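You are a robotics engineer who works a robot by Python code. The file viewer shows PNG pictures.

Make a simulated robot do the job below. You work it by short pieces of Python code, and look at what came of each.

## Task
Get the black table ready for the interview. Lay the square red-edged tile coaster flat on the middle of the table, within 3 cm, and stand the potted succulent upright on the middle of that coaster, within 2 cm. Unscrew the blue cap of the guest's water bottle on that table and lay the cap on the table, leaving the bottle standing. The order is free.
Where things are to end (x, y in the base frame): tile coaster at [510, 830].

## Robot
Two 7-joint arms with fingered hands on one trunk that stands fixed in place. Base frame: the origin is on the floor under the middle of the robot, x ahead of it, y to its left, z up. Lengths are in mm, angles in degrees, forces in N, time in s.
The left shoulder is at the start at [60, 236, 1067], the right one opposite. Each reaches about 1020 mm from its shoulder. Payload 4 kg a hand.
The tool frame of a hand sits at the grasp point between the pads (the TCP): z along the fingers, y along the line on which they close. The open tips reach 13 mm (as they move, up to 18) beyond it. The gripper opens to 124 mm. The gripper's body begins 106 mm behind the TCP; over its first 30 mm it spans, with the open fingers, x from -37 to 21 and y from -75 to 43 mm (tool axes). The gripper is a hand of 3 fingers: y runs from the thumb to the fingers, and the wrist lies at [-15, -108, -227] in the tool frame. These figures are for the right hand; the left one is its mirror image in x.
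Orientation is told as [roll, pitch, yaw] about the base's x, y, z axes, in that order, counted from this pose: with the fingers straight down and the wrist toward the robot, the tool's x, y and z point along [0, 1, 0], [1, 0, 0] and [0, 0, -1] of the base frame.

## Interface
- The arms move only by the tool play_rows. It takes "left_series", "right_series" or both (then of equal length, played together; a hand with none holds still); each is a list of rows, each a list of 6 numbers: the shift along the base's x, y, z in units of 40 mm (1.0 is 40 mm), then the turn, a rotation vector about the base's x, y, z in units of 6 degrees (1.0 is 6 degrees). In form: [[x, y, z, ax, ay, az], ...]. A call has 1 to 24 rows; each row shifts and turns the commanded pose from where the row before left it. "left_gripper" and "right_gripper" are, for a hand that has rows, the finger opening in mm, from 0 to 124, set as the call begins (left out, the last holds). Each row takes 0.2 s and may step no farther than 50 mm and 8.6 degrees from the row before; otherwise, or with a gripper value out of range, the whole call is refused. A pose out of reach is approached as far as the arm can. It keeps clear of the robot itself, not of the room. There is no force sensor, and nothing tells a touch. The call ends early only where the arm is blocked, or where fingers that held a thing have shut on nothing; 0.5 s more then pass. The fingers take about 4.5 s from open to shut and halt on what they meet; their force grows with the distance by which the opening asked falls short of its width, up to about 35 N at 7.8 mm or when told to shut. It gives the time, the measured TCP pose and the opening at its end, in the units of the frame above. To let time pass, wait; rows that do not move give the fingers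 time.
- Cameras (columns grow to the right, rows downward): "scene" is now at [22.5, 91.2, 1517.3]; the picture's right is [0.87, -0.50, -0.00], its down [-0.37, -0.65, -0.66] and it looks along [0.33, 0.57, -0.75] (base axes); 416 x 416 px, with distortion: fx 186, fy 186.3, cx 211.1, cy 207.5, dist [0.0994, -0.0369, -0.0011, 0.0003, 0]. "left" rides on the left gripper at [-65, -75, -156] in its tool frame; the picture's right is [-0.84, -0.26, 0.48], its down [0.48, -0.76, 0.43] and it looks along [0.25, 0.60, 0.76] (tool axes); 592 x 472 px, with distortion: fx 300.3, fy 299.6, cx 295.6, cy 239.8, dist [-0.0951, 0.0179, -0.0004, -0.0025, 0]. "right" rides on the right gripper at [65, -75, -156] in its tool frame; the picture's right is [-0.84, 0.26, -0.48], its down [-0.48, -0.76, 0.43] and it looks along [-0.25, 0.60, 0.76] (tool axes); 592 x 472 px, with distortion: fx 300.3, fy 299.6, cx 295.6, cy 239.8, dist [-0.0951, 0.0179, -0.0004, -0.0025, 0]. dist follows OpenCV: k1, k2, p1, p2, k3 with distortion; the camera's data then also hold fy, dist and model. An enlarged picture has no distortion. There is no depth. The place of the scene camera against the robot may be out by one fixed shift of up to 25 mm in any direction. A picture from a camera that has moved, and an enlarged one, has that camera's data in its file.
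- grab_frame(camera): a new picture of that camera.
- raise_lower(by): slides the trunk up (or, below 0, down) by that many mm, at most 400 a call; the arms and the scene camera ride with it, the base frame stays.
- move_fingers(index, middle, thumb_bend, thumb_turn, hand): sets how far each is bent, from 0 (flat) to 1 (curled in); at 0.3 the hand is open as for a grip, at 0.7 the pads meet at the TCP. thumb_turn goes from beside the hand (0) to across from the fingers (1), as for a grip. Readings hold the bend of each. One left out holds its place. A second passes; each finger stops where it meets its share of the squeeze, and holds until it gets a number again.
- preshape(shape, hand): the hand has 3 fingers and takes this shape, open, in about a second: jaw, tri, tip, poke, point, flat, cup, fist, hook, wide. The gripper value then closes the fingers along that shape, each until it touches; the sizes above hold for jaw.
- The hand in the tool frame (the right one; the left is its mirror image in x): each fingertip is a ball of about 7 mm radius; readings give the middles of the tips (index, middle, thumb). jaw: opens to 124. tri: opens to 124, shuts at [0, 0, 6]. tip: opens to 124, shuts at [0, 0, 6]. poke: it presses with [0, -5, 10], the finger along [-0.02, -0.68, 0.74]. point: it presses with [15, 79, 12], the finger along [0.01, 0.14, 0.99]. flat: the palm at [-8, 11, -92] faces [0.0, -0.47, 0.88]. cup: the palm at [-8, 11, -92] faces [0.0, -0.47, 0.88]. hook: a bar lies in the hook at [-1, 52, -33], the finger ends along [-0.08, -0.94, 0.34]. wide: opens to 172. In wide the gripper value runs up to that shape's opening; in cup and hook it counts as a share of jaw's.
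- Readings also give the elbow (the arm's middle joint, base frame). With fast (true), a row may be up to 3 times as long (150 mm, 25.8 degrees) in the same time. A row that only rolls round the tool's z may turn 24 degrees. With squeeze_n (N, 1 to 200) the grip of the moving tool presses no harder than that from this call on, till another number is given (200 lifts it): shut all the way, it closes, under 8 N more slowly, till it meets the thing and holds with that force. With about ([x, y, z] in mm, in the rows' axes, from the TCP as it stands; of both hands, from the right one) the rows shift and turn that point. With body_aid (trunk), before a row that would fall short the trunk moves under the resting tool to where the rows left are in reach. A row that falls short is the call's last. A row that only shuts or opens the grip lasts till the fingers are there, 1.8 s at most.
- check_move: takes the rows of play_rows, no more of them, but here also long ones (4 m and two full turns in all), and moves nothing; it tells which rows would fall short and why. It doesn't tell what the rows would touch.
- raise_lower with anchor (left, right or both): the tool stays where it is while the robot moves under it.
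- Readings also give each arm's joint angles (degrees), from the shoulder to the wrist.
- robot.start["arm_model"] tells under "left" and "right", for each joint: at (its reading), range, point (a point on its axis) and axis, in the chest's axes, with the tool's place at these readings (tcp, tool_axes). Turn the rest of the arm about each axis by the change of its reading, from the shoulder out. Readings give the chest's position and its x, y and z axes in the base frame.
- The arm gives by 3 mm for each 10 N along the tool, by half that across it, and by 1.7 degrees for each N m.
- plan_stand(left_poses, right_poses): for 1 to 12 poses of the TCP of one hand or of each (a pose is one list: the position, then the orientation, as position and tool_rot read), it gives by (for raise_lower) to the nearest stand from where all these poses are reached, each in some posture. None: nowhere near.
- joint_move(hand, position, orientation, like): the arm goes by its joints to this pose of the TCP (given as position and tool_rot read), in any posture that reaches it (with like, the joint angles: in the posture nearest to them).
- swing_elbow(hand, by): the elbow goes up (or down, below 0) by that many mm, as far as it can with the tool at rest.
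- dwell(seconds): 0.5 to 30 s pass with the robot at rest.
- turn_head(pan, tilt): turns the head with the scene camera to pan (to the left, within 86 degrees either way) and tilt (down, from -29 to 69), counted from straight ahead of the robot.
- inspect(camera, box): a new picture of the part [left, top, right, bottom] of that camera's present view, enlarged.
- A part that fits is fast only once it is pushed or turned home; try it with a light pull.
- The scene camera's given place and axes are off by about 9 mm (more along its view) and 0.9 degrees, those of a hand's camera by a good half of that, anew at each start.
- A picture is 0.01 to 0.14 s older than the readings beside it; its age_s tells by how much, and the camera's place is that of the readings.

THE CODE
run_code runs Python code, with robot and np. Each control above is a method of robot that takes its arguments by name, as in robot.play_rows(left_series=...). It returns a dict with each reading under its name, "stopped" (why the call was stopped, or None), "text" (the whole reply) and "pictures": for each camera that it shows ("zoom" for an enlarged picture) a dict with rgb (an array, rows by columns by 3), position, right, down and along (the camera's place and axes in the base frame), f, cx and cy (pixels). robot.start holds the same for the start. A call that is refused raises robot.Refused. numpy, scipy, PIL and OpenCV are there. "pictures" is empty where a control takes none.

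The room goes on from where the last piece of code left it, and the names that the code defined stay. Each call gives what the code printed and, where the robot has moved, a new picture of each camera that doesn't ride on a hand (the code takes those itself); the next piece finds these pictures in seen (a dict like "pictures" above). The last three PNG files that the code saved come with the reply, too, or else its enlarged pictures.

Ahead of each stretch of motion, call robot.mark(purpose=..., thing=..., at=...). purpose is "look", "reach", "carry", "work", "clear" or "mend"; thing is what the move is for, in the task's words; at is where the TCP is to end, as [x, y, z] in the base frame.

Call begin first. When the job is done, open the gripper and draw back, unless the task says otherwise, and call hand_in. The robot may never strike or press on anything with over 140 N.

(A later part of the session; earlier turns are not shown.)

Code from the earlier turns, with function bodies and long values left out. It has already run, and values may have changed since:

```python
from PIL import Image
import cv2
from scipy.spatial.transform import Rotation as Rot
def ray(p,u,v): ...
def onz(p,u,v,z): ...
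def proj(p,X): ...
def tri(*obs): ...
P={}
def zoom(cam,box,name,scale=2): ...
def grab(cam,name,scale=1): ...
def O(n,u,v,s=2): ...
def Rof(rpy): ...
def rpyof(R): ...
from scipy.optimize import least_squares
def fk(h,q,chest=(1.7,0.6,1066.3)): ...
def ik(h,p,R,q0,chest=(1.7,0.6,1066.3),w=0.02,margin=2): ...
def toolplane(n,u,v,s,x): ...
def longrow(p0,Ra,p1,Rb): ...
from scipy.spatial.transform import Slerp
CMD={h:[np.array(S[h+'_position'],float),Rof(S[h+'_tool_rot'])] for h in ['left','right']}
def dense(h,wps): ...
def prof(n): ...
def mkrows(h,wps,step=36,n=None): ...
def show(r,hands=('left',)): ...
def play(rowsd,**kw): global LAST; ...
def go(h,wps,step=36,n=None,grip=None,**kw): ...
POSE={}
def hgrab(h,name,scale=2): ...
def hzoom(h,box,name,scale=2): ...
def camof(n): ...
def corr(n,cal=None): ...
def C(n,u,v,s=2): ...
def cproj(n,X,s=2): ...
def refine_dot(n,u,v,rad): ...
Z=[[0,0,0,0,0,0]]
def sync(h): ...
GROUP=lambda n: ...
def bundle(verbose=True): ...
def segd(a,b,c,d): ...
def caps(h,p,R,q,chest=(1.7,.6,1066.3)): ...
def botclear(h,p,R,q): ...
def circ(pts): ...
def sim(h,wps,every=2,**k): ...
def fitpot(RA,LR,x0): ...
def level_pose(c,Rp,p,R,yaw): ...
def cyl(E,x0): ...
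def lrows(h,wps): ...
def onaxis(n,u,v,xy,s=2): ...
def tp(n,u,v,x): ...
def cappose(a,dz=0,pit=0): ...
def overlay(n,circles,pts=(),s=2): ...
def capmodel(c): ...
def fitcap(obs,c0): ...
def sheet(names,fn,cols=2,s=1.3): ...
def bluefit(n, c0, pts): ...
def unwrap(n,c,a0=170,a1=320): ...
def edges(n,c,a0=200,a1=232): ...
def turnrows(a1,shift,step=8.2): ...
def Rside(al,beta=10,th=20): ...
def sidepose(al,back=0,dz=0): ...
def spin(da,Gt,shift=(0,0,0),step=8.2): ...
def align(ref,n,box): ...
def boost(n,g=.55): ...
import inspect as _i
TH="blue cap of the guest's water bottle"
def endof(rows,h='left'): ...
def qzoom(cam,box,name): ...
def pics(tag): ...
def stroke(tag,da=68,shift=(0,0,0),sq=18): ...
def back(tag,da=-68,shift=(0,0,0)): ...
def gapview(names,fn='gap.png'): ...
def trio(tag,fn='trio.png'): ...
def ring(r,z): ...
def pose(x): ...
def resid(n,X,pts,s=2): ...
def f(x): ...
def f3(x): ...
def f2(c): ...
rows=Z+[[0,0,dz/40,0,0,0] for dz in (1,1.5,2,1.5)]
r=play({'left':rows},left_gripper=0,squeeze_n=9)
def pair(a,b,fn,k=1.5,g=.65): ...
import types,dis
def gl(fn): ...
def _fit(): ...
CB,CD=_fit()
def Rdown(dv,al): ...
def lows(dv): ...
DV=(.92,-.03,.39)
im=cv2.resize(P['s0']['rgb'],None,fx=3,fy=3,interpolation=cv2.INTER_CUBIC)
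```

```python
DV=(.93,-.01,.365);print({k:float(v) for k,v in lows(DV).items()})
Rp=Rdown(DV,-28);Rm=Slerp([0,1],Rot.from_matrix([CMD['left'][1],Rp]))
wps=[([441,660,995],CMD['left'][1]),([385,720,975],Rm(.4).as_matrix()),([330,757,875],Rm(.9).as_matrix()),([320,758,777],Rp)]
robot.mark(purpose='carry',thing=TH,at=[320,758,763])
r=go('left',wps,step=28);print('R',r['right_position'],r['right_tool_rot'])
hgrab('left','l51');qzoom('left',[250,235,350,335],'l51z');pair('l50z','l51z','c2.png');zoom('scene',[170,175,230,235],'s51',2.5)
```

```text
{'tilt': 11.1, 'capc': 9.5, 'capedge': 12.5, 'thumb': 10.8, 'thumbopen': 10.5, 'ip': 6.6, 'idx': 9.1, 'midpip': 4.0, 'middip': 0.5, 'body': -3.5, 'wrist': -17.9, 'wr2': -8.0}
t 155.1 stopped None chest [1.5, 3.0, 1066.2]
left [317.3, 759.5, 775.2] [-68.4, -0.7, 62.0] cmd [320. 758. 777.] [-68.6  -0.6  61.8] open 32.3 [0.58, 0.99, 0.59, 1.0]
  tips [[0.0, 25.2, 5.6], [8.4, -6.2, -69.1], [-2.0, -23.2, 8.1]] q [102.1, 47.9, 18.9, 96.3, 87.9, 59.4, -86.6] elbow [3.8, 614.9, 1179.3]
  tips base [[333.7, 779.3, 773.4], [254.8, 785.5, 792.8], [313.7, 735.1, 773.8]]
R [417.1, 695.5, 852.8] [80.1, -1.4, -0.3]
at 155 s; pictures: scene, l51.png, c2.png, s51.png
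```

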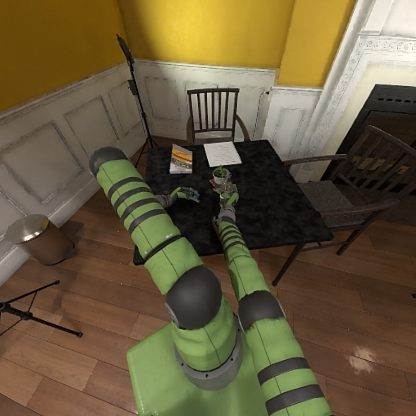

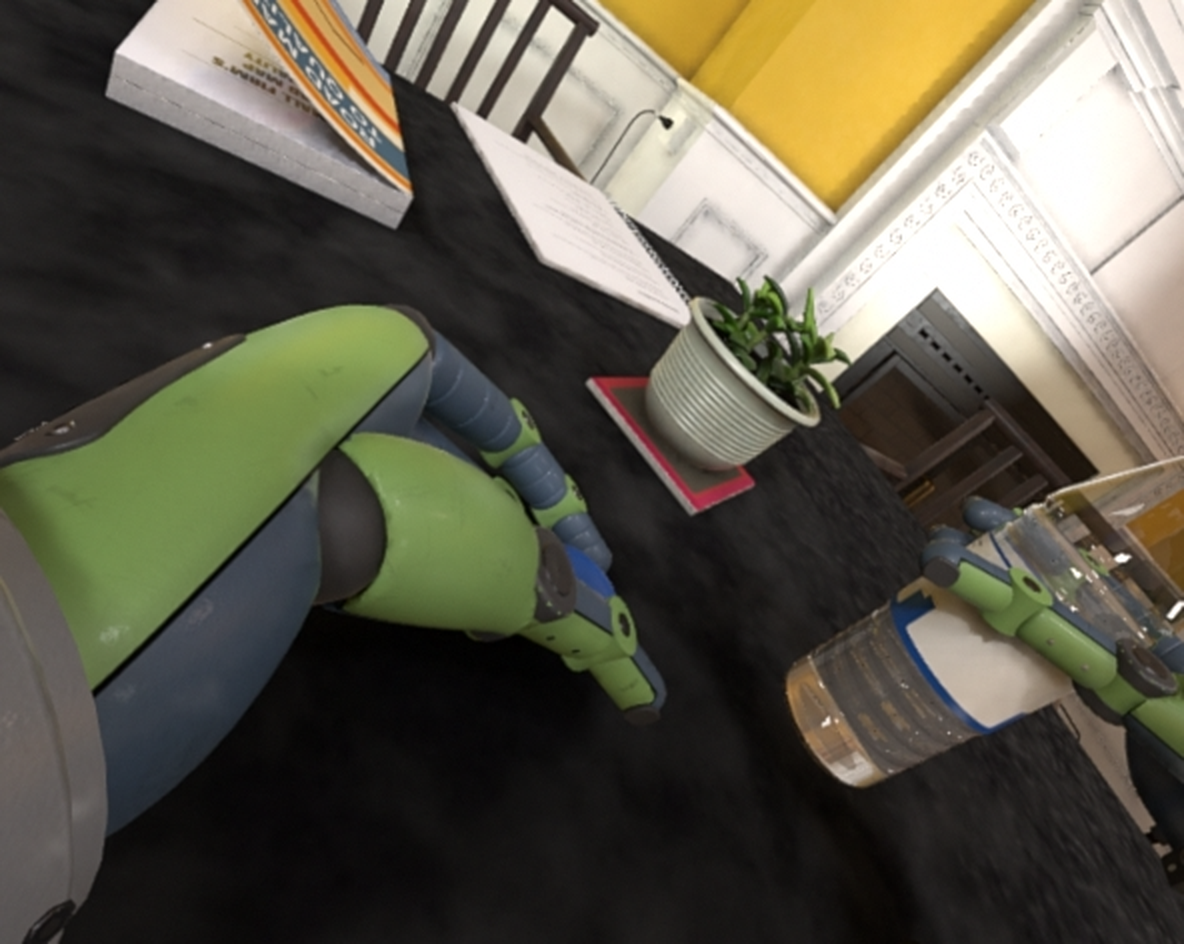

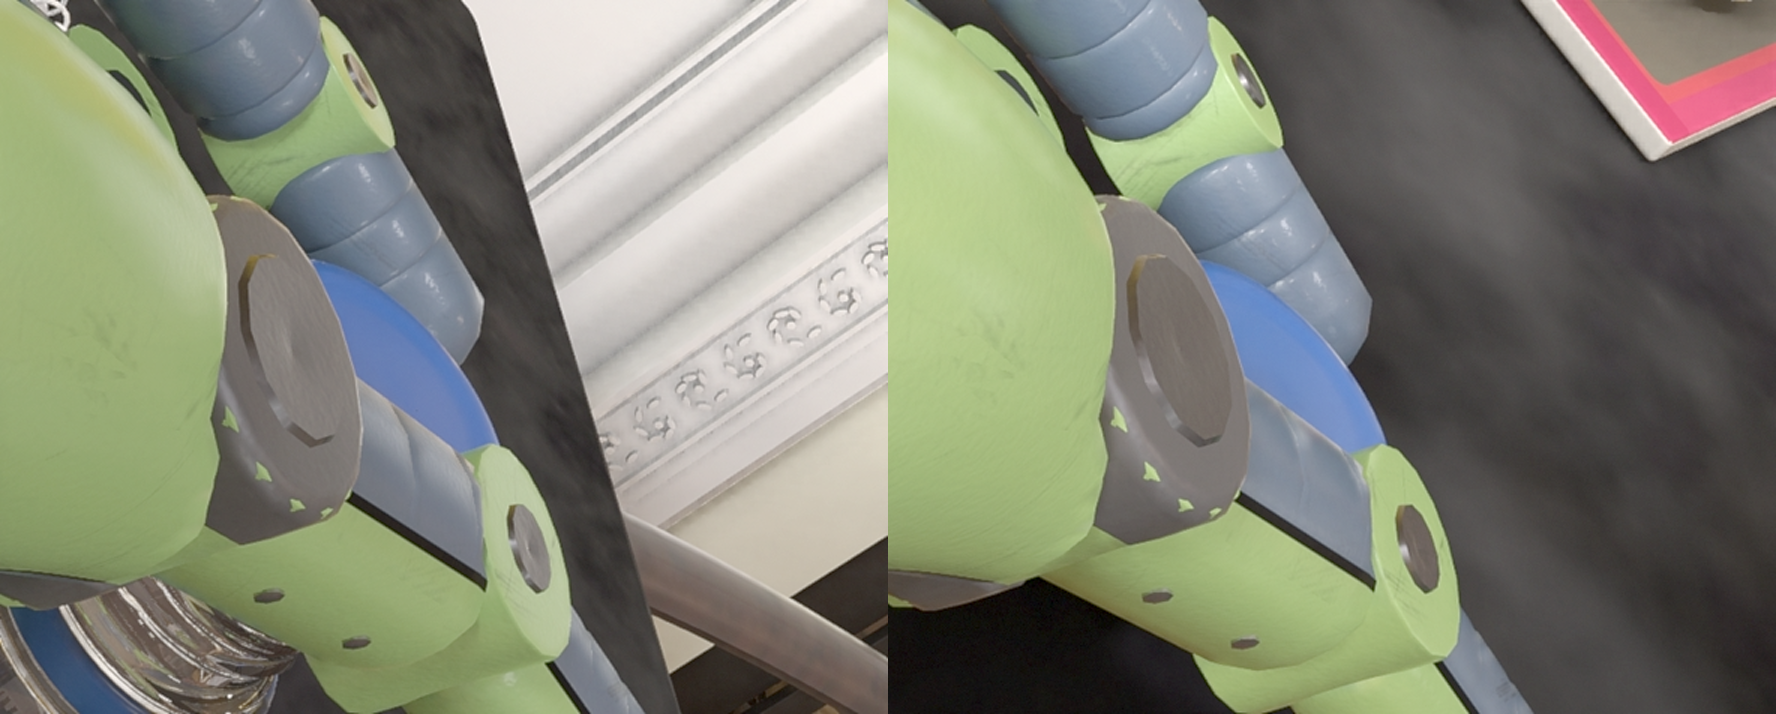

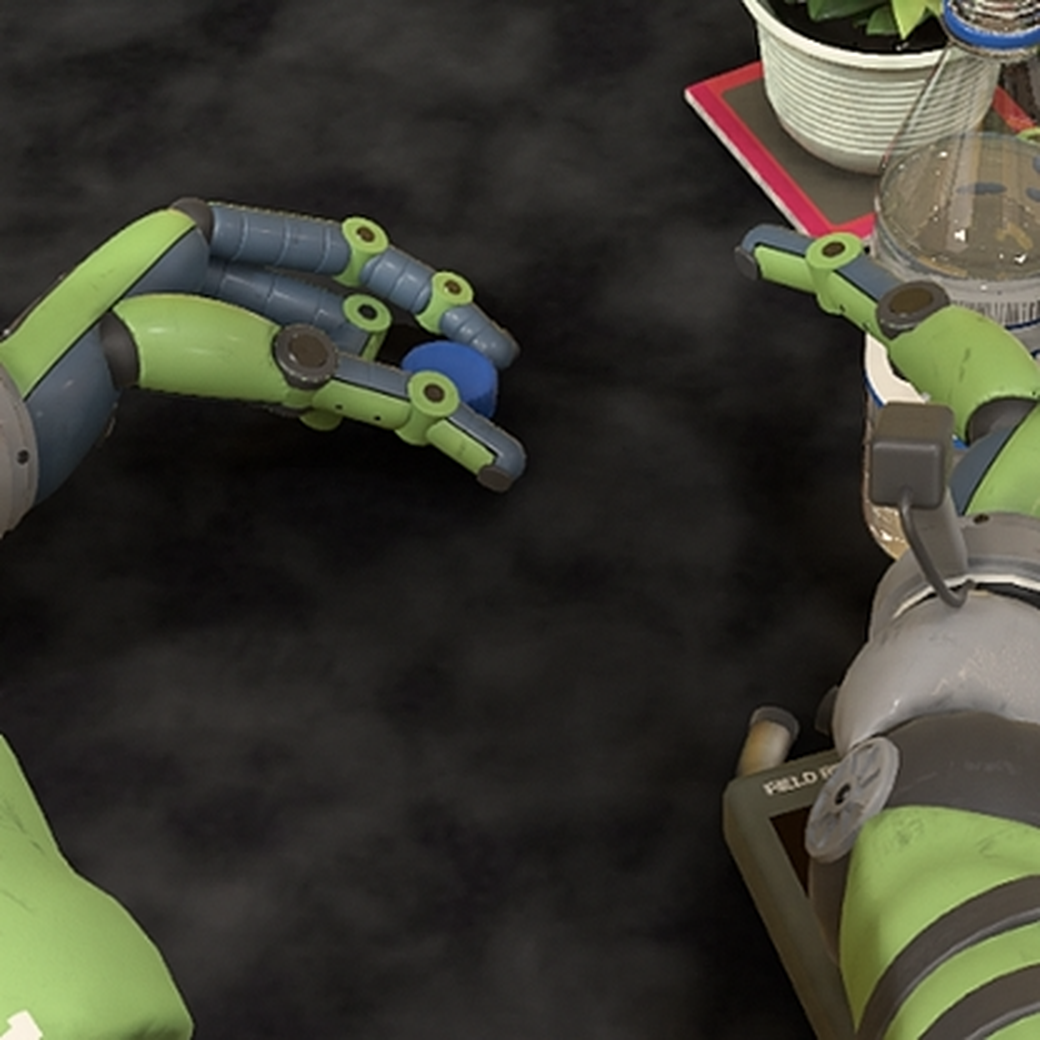

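```python
rows=[[0,0,-dz/40,0,0,0] for dz in (3,4.5,3.5,2)]
robot.mark(purpose='carry',thing=TH,at=endof(rows))
r=play({'left':rows})
qzoom('left',[250,235,350,335],'l52z');pair('l51z','l52z','c2.png');zoom('scene',[183,185,208,210],'s52',2.5);hzoom('left',[380,215,592,410],'l52b')
```

```text
t 156.2 stopped None chest [1.5, 3.0, 1066.2]
left [317.3, 760.0, 762.4] [-68.5, -0.6, 62.0] cmd [320. 758. 764.] [-68.6  -0.6  61.8] open 32.3 [0.58, 0.99, 0.59, 1.0]
  tips [[0.0, 25.2, 5.6], [8.4, -6.2, -69.1], [-2.0, -23.2, 8.1]] q [101.8, 49.7, 18.6, 95.1, 87.9, 59.3, -87.2] elbow [4.0, 616.8, 1173.1]
  tips base [[333.7, 779.8, 760.6], [254.8, 786.0, 779.8], [313.7, 735.6, 761.0]]
at 156 s; pictures: scene, c2.png, s52.png, l52b.png
```

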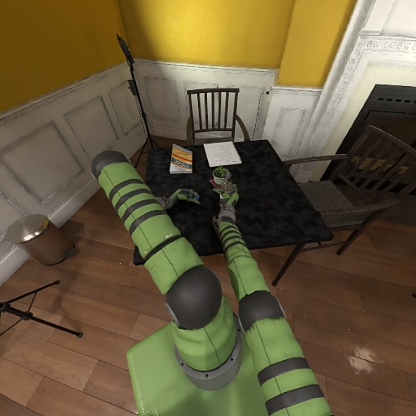

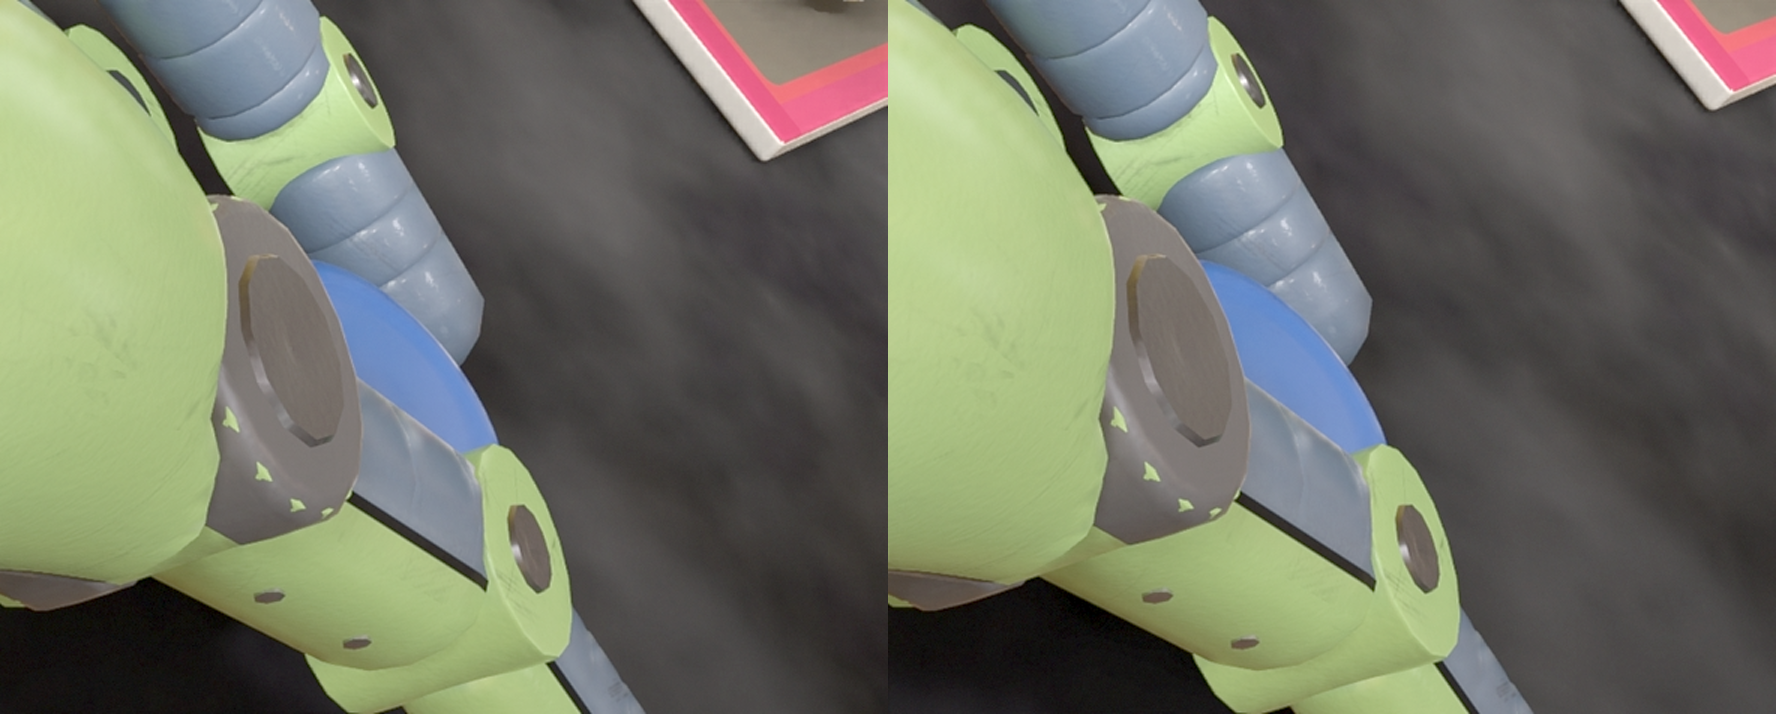

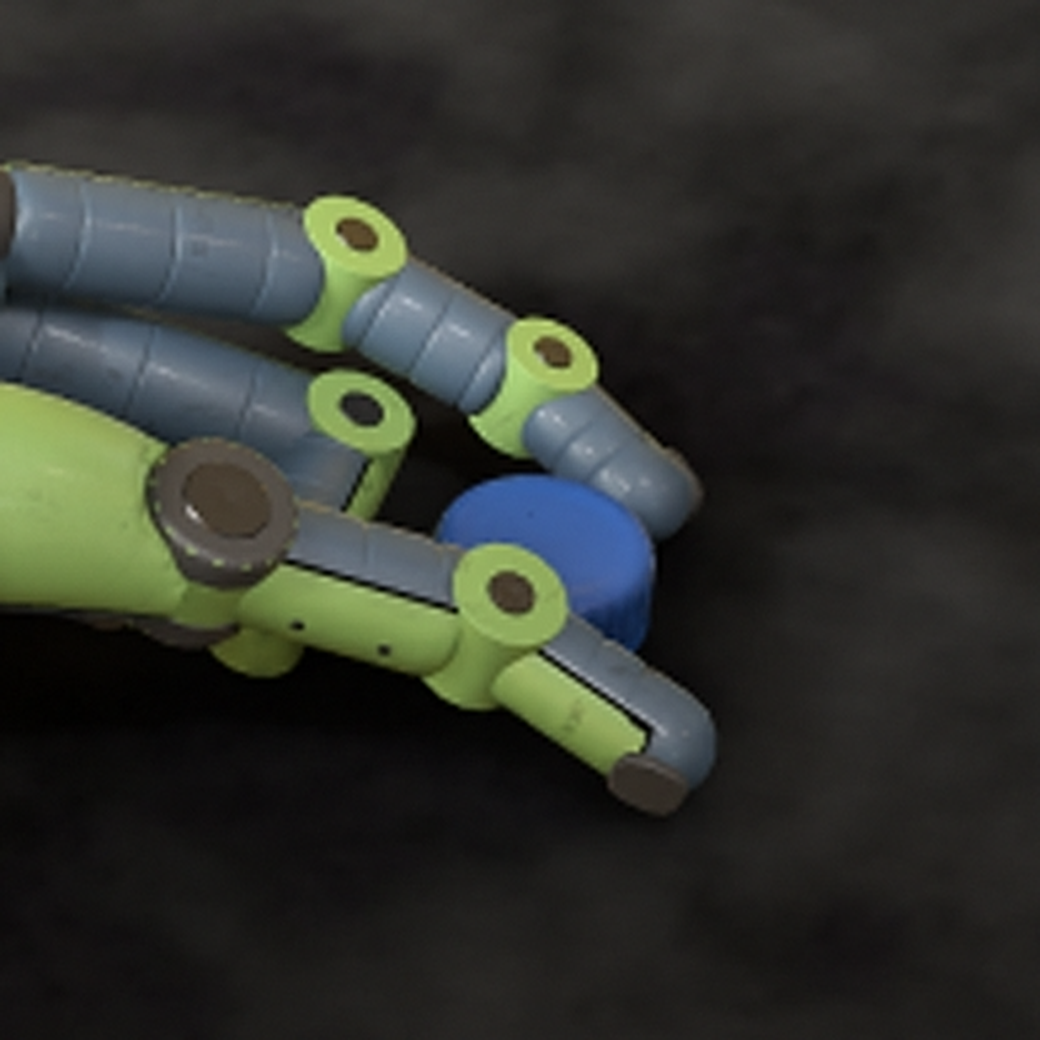

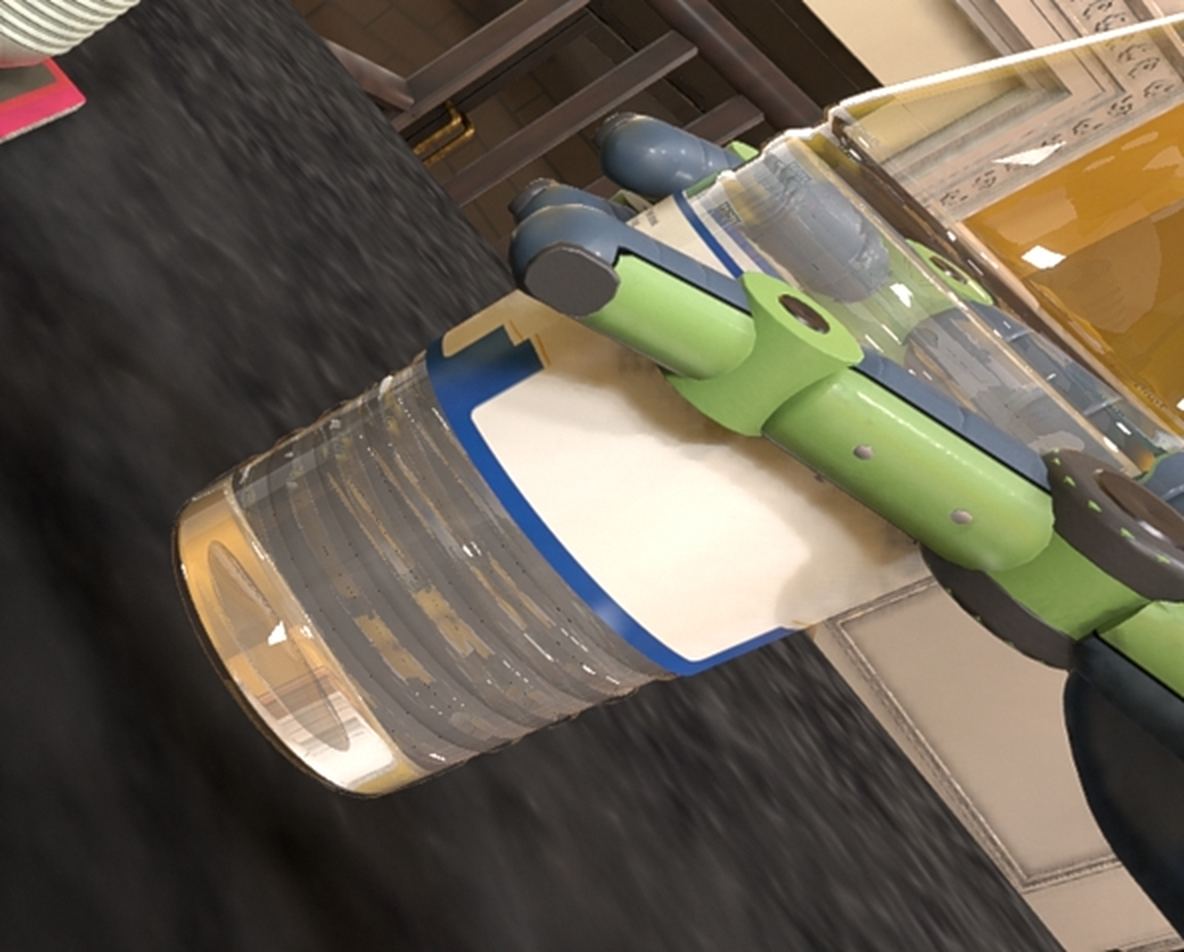

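```python
r=play({'left':[[0,0,-2.2/40,0,0,0]]})
qzoom('left',[250,235,350,335],'l53z')
robot.mark(purpose='clear',thing=TH,at=[float(x) for x in CMD['left'][0]])
r=play({'left':Z},left_gripper=70)
qzoom('left',[250,235,350,335],'l54z');pair('l53z','l54z','c2.png');zoom('scene',[183,185,208,210],'s54',2.5)
def lean(n,L,Rr,s=2):
    out=[]
    for a,b in (L,Rr):
        o,d1=ray(*C(n,*a,s));_,d2=ray(*C(n,*b,s));nn=np.cross(d1,d2);nn/=np.linalg.norm(nn);out.append((np.round(nn,2).tolist(),round(float(np.degrees(np.arcsin(nn[2]))),1),round(float(nn@(np.array([438,665,820])-o)),1)))
    print(out)
lean('l52b',((235,472),(775,143)),((440,771),(920,590)))
hzoom('left',[380,215,592,410],'l54b')
```

```text
t 156.7 stopped None chest [1.5, 3.0, 1066.2]
left [317.3, 758.9, 761.3] [-68.5, -0.6, 62.0] cmd [320.  758.  761.8] [-68.6  -0.6  61.8] open 32.3 [0.58, 0.99, 0.59, 1.0]
  tips [[0.0, 25.2, 5.6], [8.4, -6.2, -69.1], [-2.0, -23.2, 8.1]] q [101.7, 49.9, 18.6, 95.1, 88.0, 59.3, -87.4] elbow [6.8, 618.7, 1168.4]
  tips base [[333.7, 778.7, 759.5], [254.8, 784.9, 778.7], [313.7, 734.5, 759.9]]
t 158.4 stopped None chest [1.5, 3.0, 1066.2]
left [317.4, 759.0, 761.2] [-68.4, -0.6, 62.0] cmd [320.  758.  761.8] [-68.6  -0.6  61.8] open 69.7 [0.47, 0.93, 0.47, 1.0]
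  tips [[-0.5, 42.1, 5.0], [8.4, -7.5, -59.2], [-0.1, -43.5, 5.6]] q [101.7, 49.9, 18.6, 95.1, 88.0, 59.3, -87.4] elbow [6.8, 618.7, 1168.4]
  tips base [[341.4, 793.9, 760.3], [262.5, 779.5, 775.1], [301.6, 718.2, 758.8]]
[([-0.2, -0.98, 0.01], 0.5, 28.2), ([-0.42, -0.91, -0.02], -1.3, -35.7)]
at 158 s; pictures: scene, c2.png, s54.png, l54b.png
```

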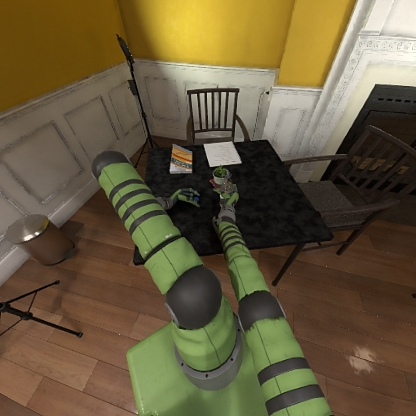

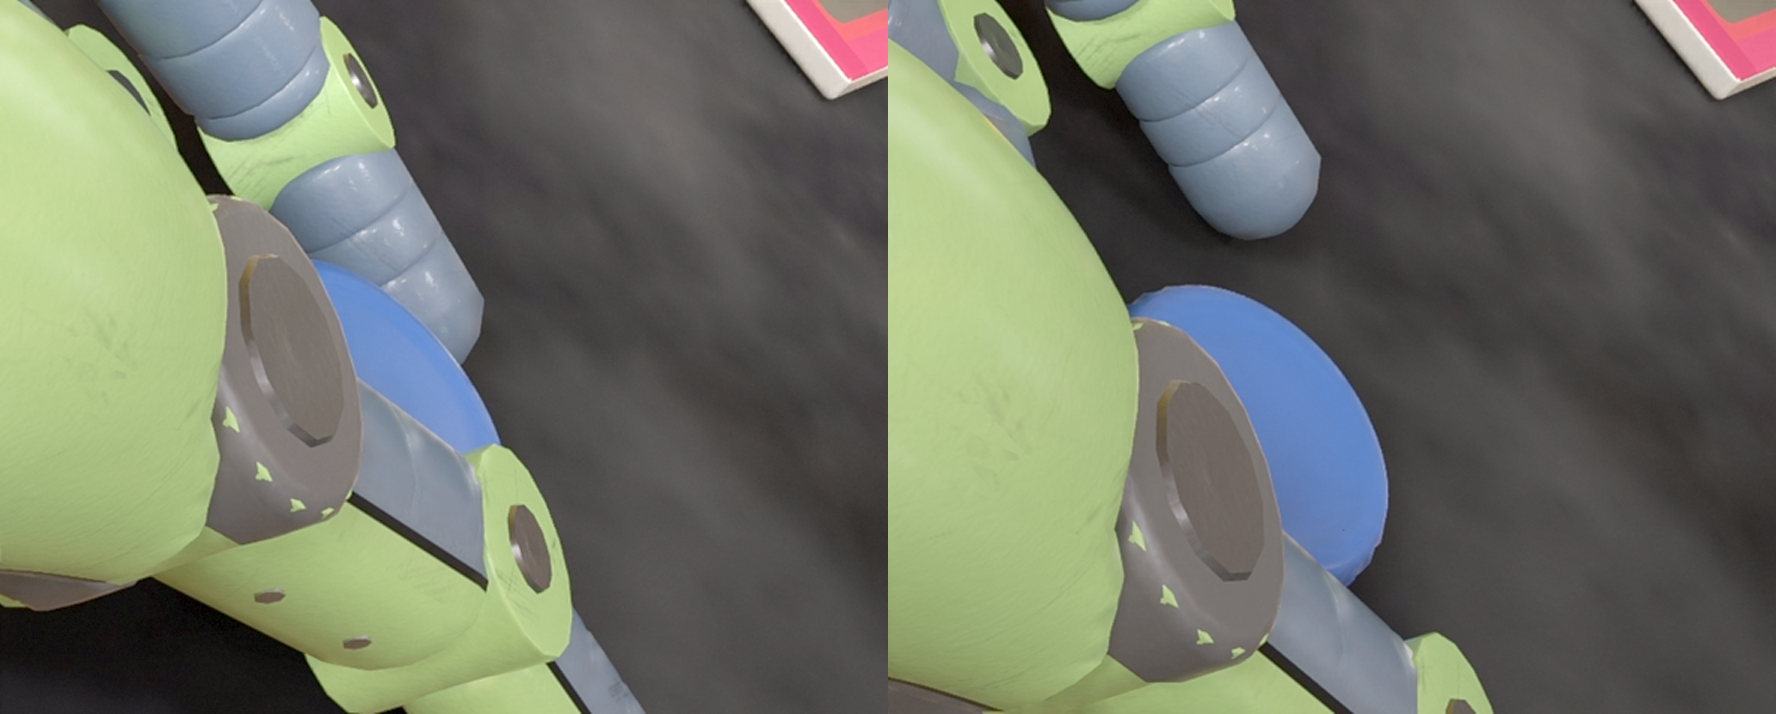

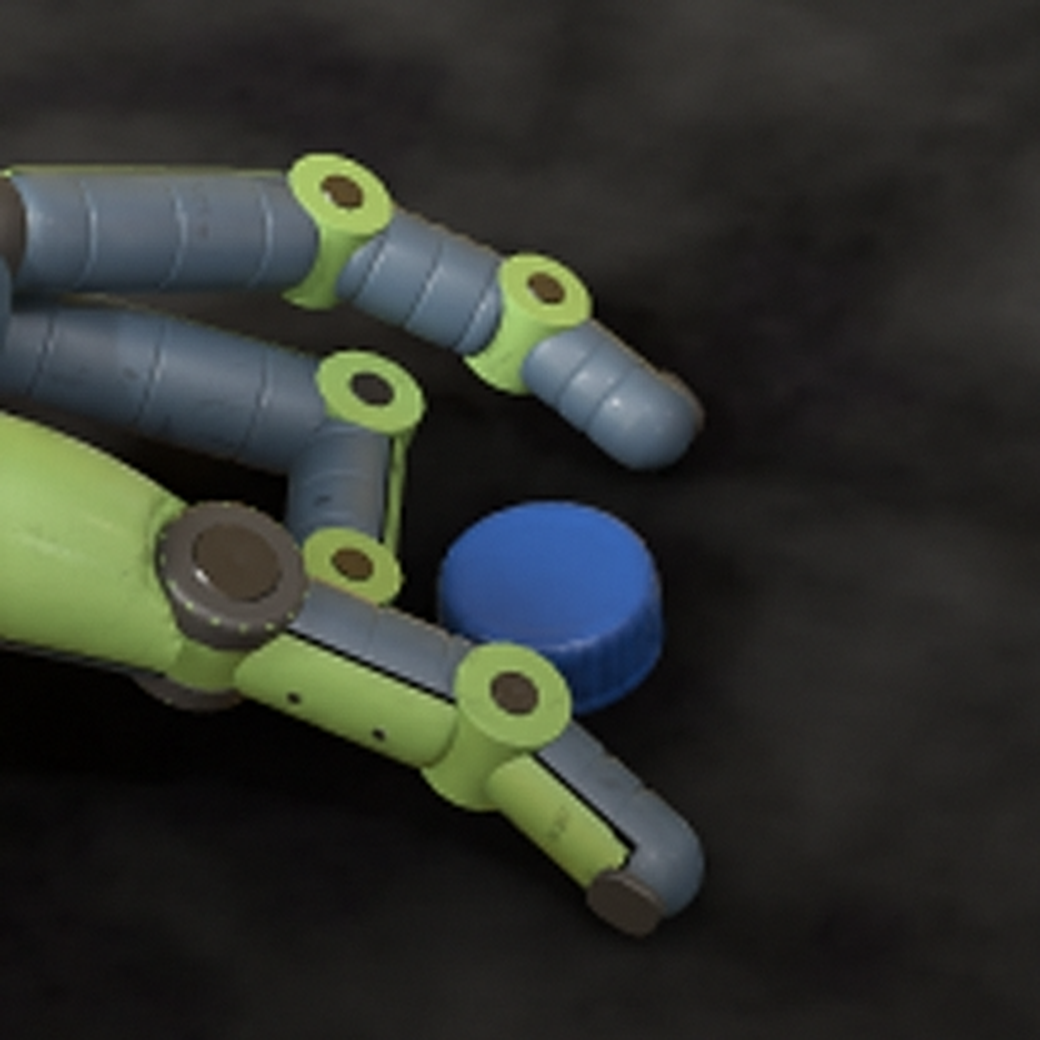

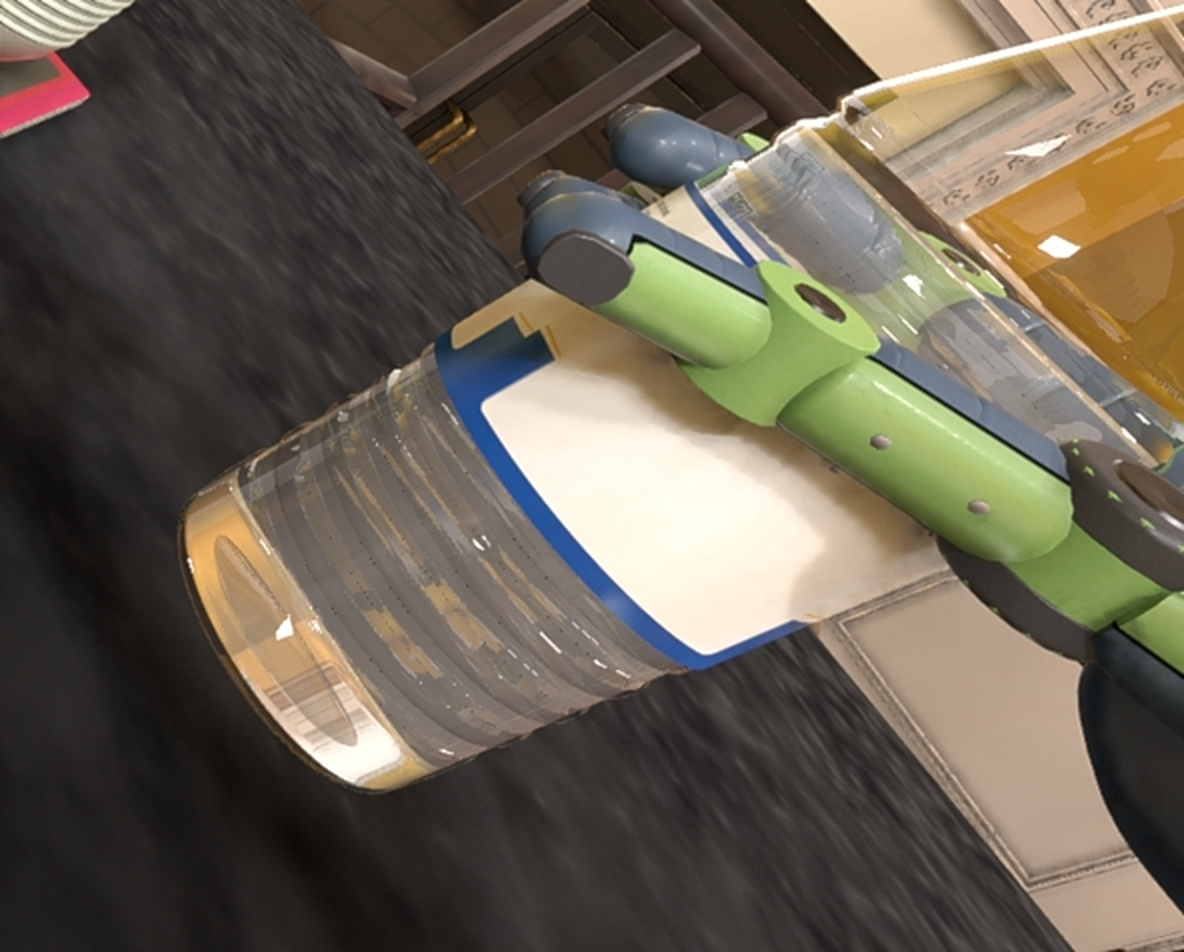

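```python
def unwrap(n,c,r=31.5,z0=790,z1=890,k=4):
    A_=np.radians(np.arange(90,360,1/2.2/k*4));Zs=np.arange(z1,z0,-1/k)
    X_=np.stack([c[0]+r*np.cos(A_)[None]+0*Zs[:,None],c[1]+r*np.sin(A_)[None]+0*Zs[:,None],Zs[:,None]+0*A_[None]],-1)
    uv=cproj(n,X_.reshape(-1,3),1).reshape(X_.shape[0],X_.shape[1],2).astype(np.float32)
    im=cv2.remap(P[n]['rgb'],uv[...,0],uv[...,1],cv2.INTER_CUBIC)
    v=np.array(P[n]['position'])[:2]-c;im[:,(np.cos(A_)*v[0]+np.sin(A_)*v[1])<r]=0
    for a in range(90,360,30): cv2.putText(im,str(a),(int((a-90)*2.2),15),0,.4,(255,0,0));im[:25,int((a-90)*2.2)]=(255,0,0)
    cv2.putText(im,n,(5,50),0,.7,(255,255,0));return im
qzoom('scene',[210,170,250,215],'s55')
ims=[unwrap(n,np.array([430,678.])) for n in('sa','sb','sc','sd')]+[unwrap('s55',np.array([438,665.])),unwrap('l54b',np.array([438,662.]))]
Image.fromarray(np.concatenate([np.concatenate(ims[:3],1),np.concatenate(ims[3:],1)],0)).save('unw.png')
WL=[([312,760,800],CMD['left'][1]),([260,735,960],CMD['left'][1])]
WR=[([424,680,854],[80,-1,0]),([431,630,866],[81,-1,0]),([436,580,880],[82,0,0]),([465,500,925],[82,0,0])]
sim('left',WL,n=14,every=7);sim('right',WR,n=14)
print(robot.start['right_position'],robot.start['right_tool_rot'])
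```

```text
[320.  758.  761.8] [-69.  -1.  62.] [101.  51.  18.  94.  88.  59. -87.] 0 {'upper': 394, 'fore': 281, 'wrist': 235, 'palm': 187, 'cam': 220}
[294.6 755.6 862.6] [-69.  -1.  62.] [105.  37.  19. 102.  86.  62. -80.] 0 {'upper': 434, 'fore': 307, 'wrist': 259, 'palm': 206, 'cam': 260}
[260. 735. 960.] [-69.  -1.  62.] [110.  23.  18. 109.  84.  68. -73.] 0 {'upper': 468, 'fore': 354, 'wrist': 303, 'palm': 241, 'cam': 309}
every row is in reach
left fingertips at the last pose, as now bent (base frame): [[282.0, 771.0, 956.0], [203.0, 756.0, 972.0], [242.0, 696.0, 955.0]]
14 rows
[415.9 697.4 849.4] [80. -1.  0.] [-69. 116.  -7.  15.  52. -23.  35.] 2 {'upper': 500, 'fore': 141, 'wrist': 84, 'palm': 6, 'cam': 106}
[422.3 684.2 852.9] [80. -1.  0.] [-69. 109.  -9.  30.  41. -28.  50.] 0 {'upper': 502, 'fore': 147, 'wrist': 92, 'palm': 20, 'cam': 113}
[429.8 651.3 861. ] [81. -1.  0.] [-69. 100.  -9.  48.  29. -35.  63.] 0 {'upper': 511, 'fore': 173, 'wrist': 119, 'palm': 54, 'cam': 138}
[432.1 612.  870.4] [81. -1. -0.] [-68.  93.  -8.  63.  22. -42.  70.] 0 {'upper': 528, 'fore': 208, 'wrist': 155, 'palm': 94, 'cam': 174}
[437.2 574.4 882.2] [82.  0.  0.] [-67.  88.  -8.  73.  17. -47.  74.] 0 {'upper': 547, 'fore': 242, 'wrist': 190, 'palm': 132, 'cam': 210}
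[447.6 540.1 899.3] [82.  0.  0.] [-65.  83.  -8.  81.  13. -50.  77.] 0 {'upper': 569, 'fore': 273, 'wrist': 222, 'palm': 169, 'cam': 242}
[459.5 511.9 917. ] [82.  0.  0.] [-64.  78.  -9.  87.  10. -52.  79.] 0 {'upper': 590, 'fore': 299, 'wrist': 250, 'palm': 201, 'cam': 269}
[465. 500. 925.] [82.  0.  0.] [-63.  77.  -9.  89.   9. -52.  80.] 0 {'upper': 600, 'fore': 311, 'wrist': 262, 'palm': 215, 'cam': 281}
every row is in reach
right fingertips at the last pose, as now bent (base frame): [[503.0, 503.0, 932.0], [497.0, 503.0, 915.0], [438.0, 507.0, 923.0]]
14 rows
[518.5, 47.5, 1089.3] [-0.1, 0.1, 0.0]
at 158 s; pictures: scene, unw.png
```

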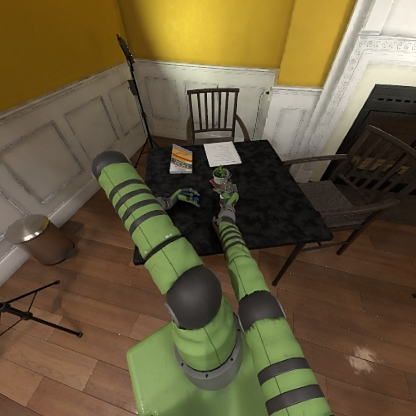

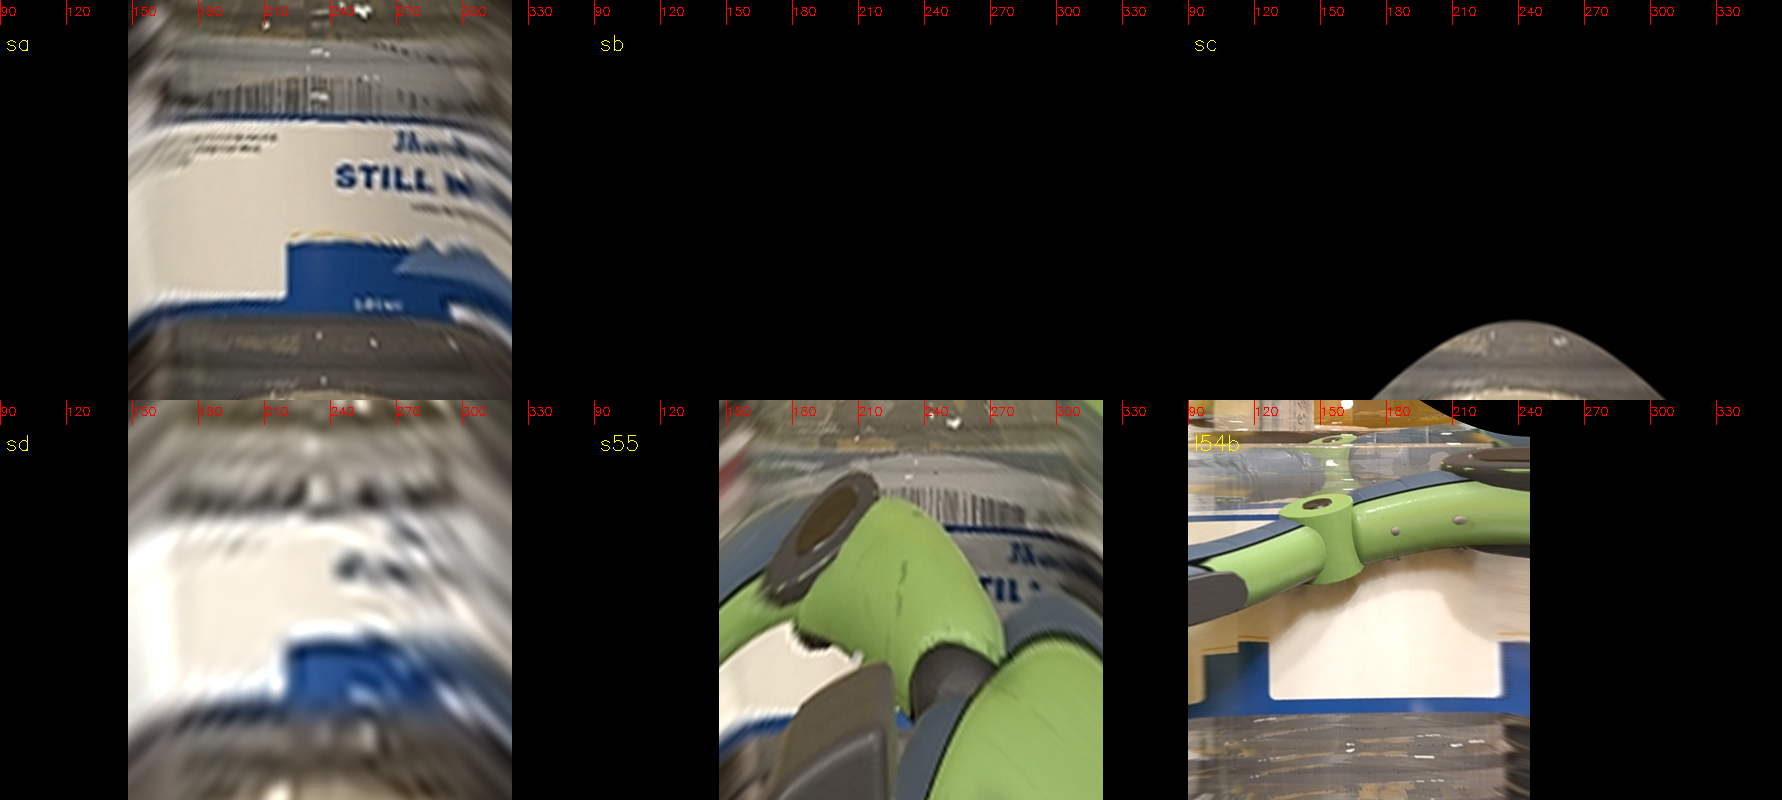

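```python
WL=[([315,759,800],CMD['left'][1]),([270,740,940],CMD['left'][1])]
rowsL,_,_=mkrows('left',WL,n=14)
robot.mark(purpose='clear',thing="blue cap and the guest's water bottle",at=[270,740,940])
r=play({'left':rowsL,'right':Z*14},left_gripper=110,right_gripper=124)
hgrab('left','l56');hgrab('right','r56');zoom('scene',[185,160,255,230],'s56',2.5)
```

```text
t 161.7 stopped None chest [1.7, 3.3, 1066.2]
left [266.7, 741.3, 938.5] [-68.4, -0.5, 61.5] cmd [270. 740. 940.] [-68.6  -0.6  61.8] open 103.2 [0.35, 0.93, 0.38, 0.98]
  tips [[0.7, 62.2, 3.8], [9.2, -7.2, -58.0], [-0.1, -63.8, 3.5]] q [107.8, 25.5, 17.3, 108.1, 84.6, 66.9, -75.0] elbow [7.0, 540.6, 1321.2]
  tips base [[299.3, 794.4, 937.0], [212.8, 762.2, 951.2], [239.2, 683.7, 936.7]]
right [416.7, 694.4, 847.9] [80.3, -1.3, -0.3] cmd [415.9 697.4 849.4] [80. -1.  0.] open 117.7 [0.3, 0.3, 0.23, 0.98]
  tips [[8.0, 69.5, 5.0], [-8.8, 69.1, 5.4], [-0.8, -68.9, 1.9]] q [-72.5, 113.4, -23.3, 22.4, 58.3, -23.1, 48.2] elbow [178.9, 138.4, 998.4]
  tips base [[486.1, 700.3, 856.5], [486.0, 697.9, 839.9], [347.9, 696.5, 845.2]]
at 162 s; pictures: scene, l56.png, r56.png, s56.png
```

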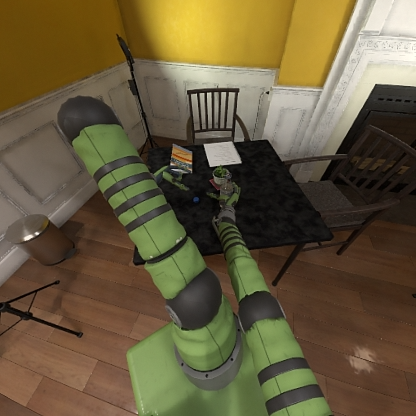

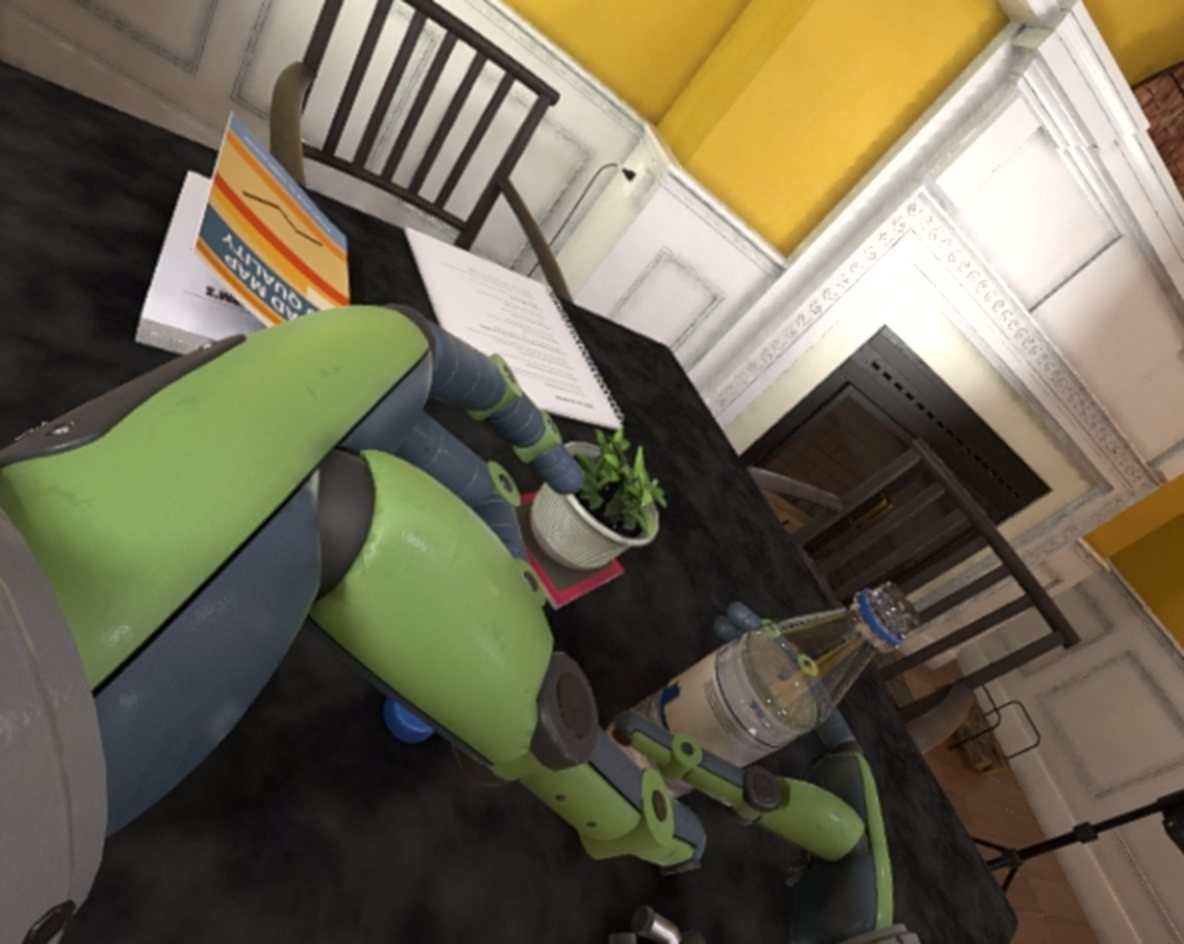

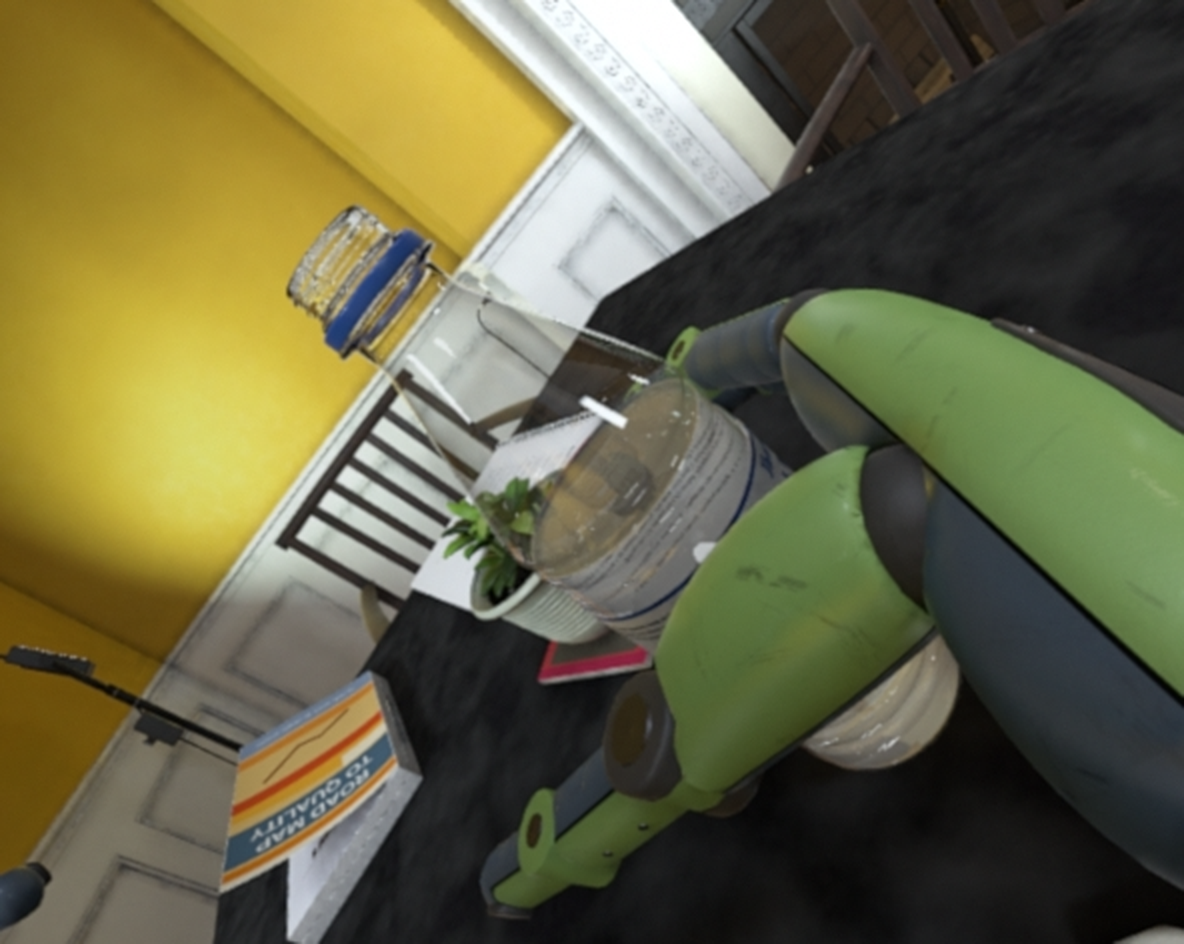

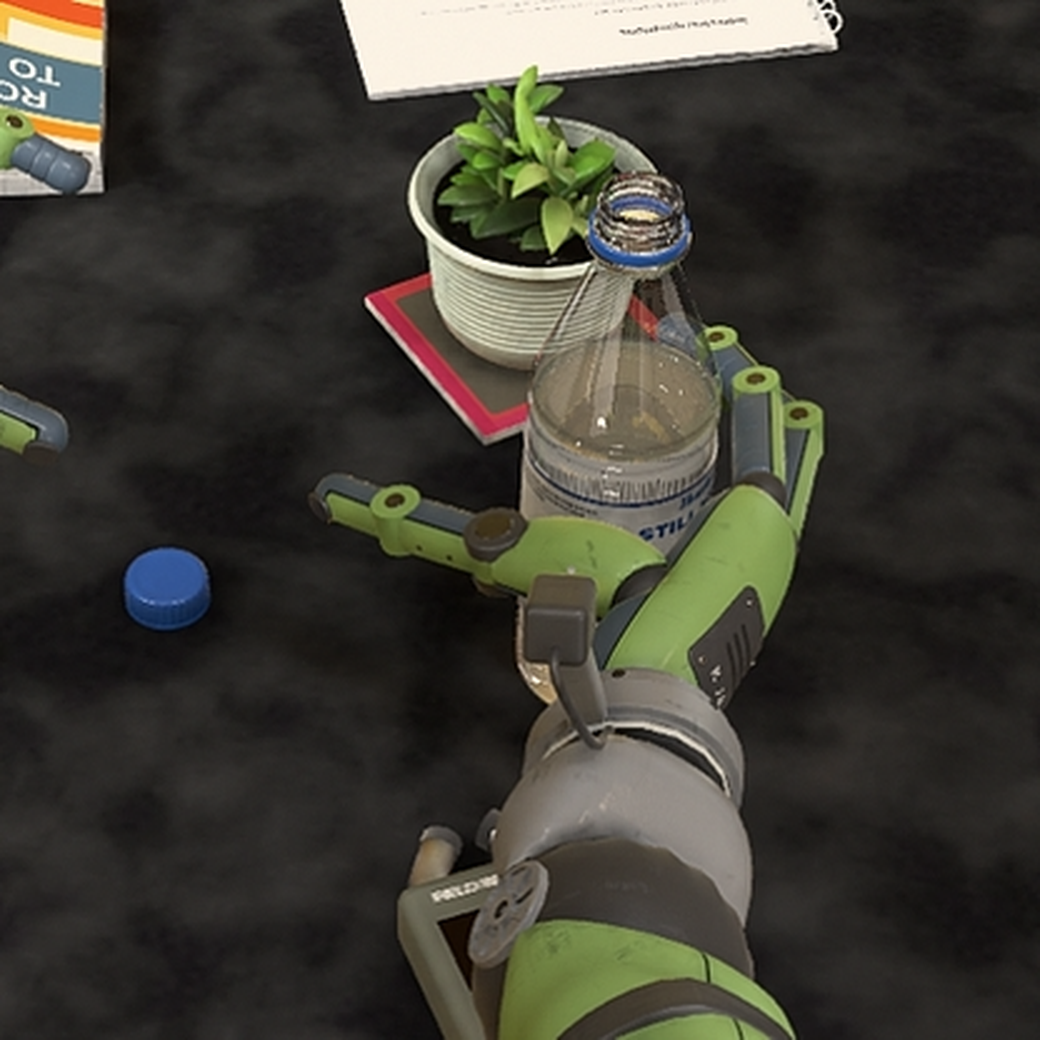

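```python
WR=[([425,680,855],[80,-1,0]),([433,630,868],[81,-1,0]),([439,580,885],[82,0,0]),([480,490,940],[82,0,0])]
rows,_,_=mkrows('right',WR,n=14);c=robot.check_move(right_series=rows);print(c['text'])
if c['text'].startswith('every row'):
    robot.mark(purpose='clear',thing="guest's water bottle",at=[480,490,940])
    r=play({'right':rows})
    hgrab('left','l57');hgrab('right','r57');zoom('scene',[175,150,270,245],'s57',3)
```

```text
every row is in reach
right fingertips at the last pose, as now bent (base frame): [[550.0, 494.0, 947.0], [550.0, 492.0, 930.0], [412.0, 490.0, 939.0]]
t 168.9 stopped None chest [0.3, 3.3, 1066.9]
right [480.9, 489.1, 940.2] [81.7, -0.1, -0.1] cmd [480. 490. 940.] [82.  0. -0.] open 117.7 [0.3, 0.3, 0.23, 0.98]
  tips [[8.0, 69.5, 5.0], [-8.8, 69.1, 5.4], [0.3, -68.8, 1.8]] q [-67.5, 75.4, -17.7, 91.1, 7.2, -51.0, 88.5] elbow [223.7, 82.8, 1249.9]
  tips base [[550.4, 495.1, 947.5], [550.0, 493.1, 930.8], [412.1, 491.0, 940.1]]
at 170 s; pictures: scene, l57.png, r57.png, s57.png
```

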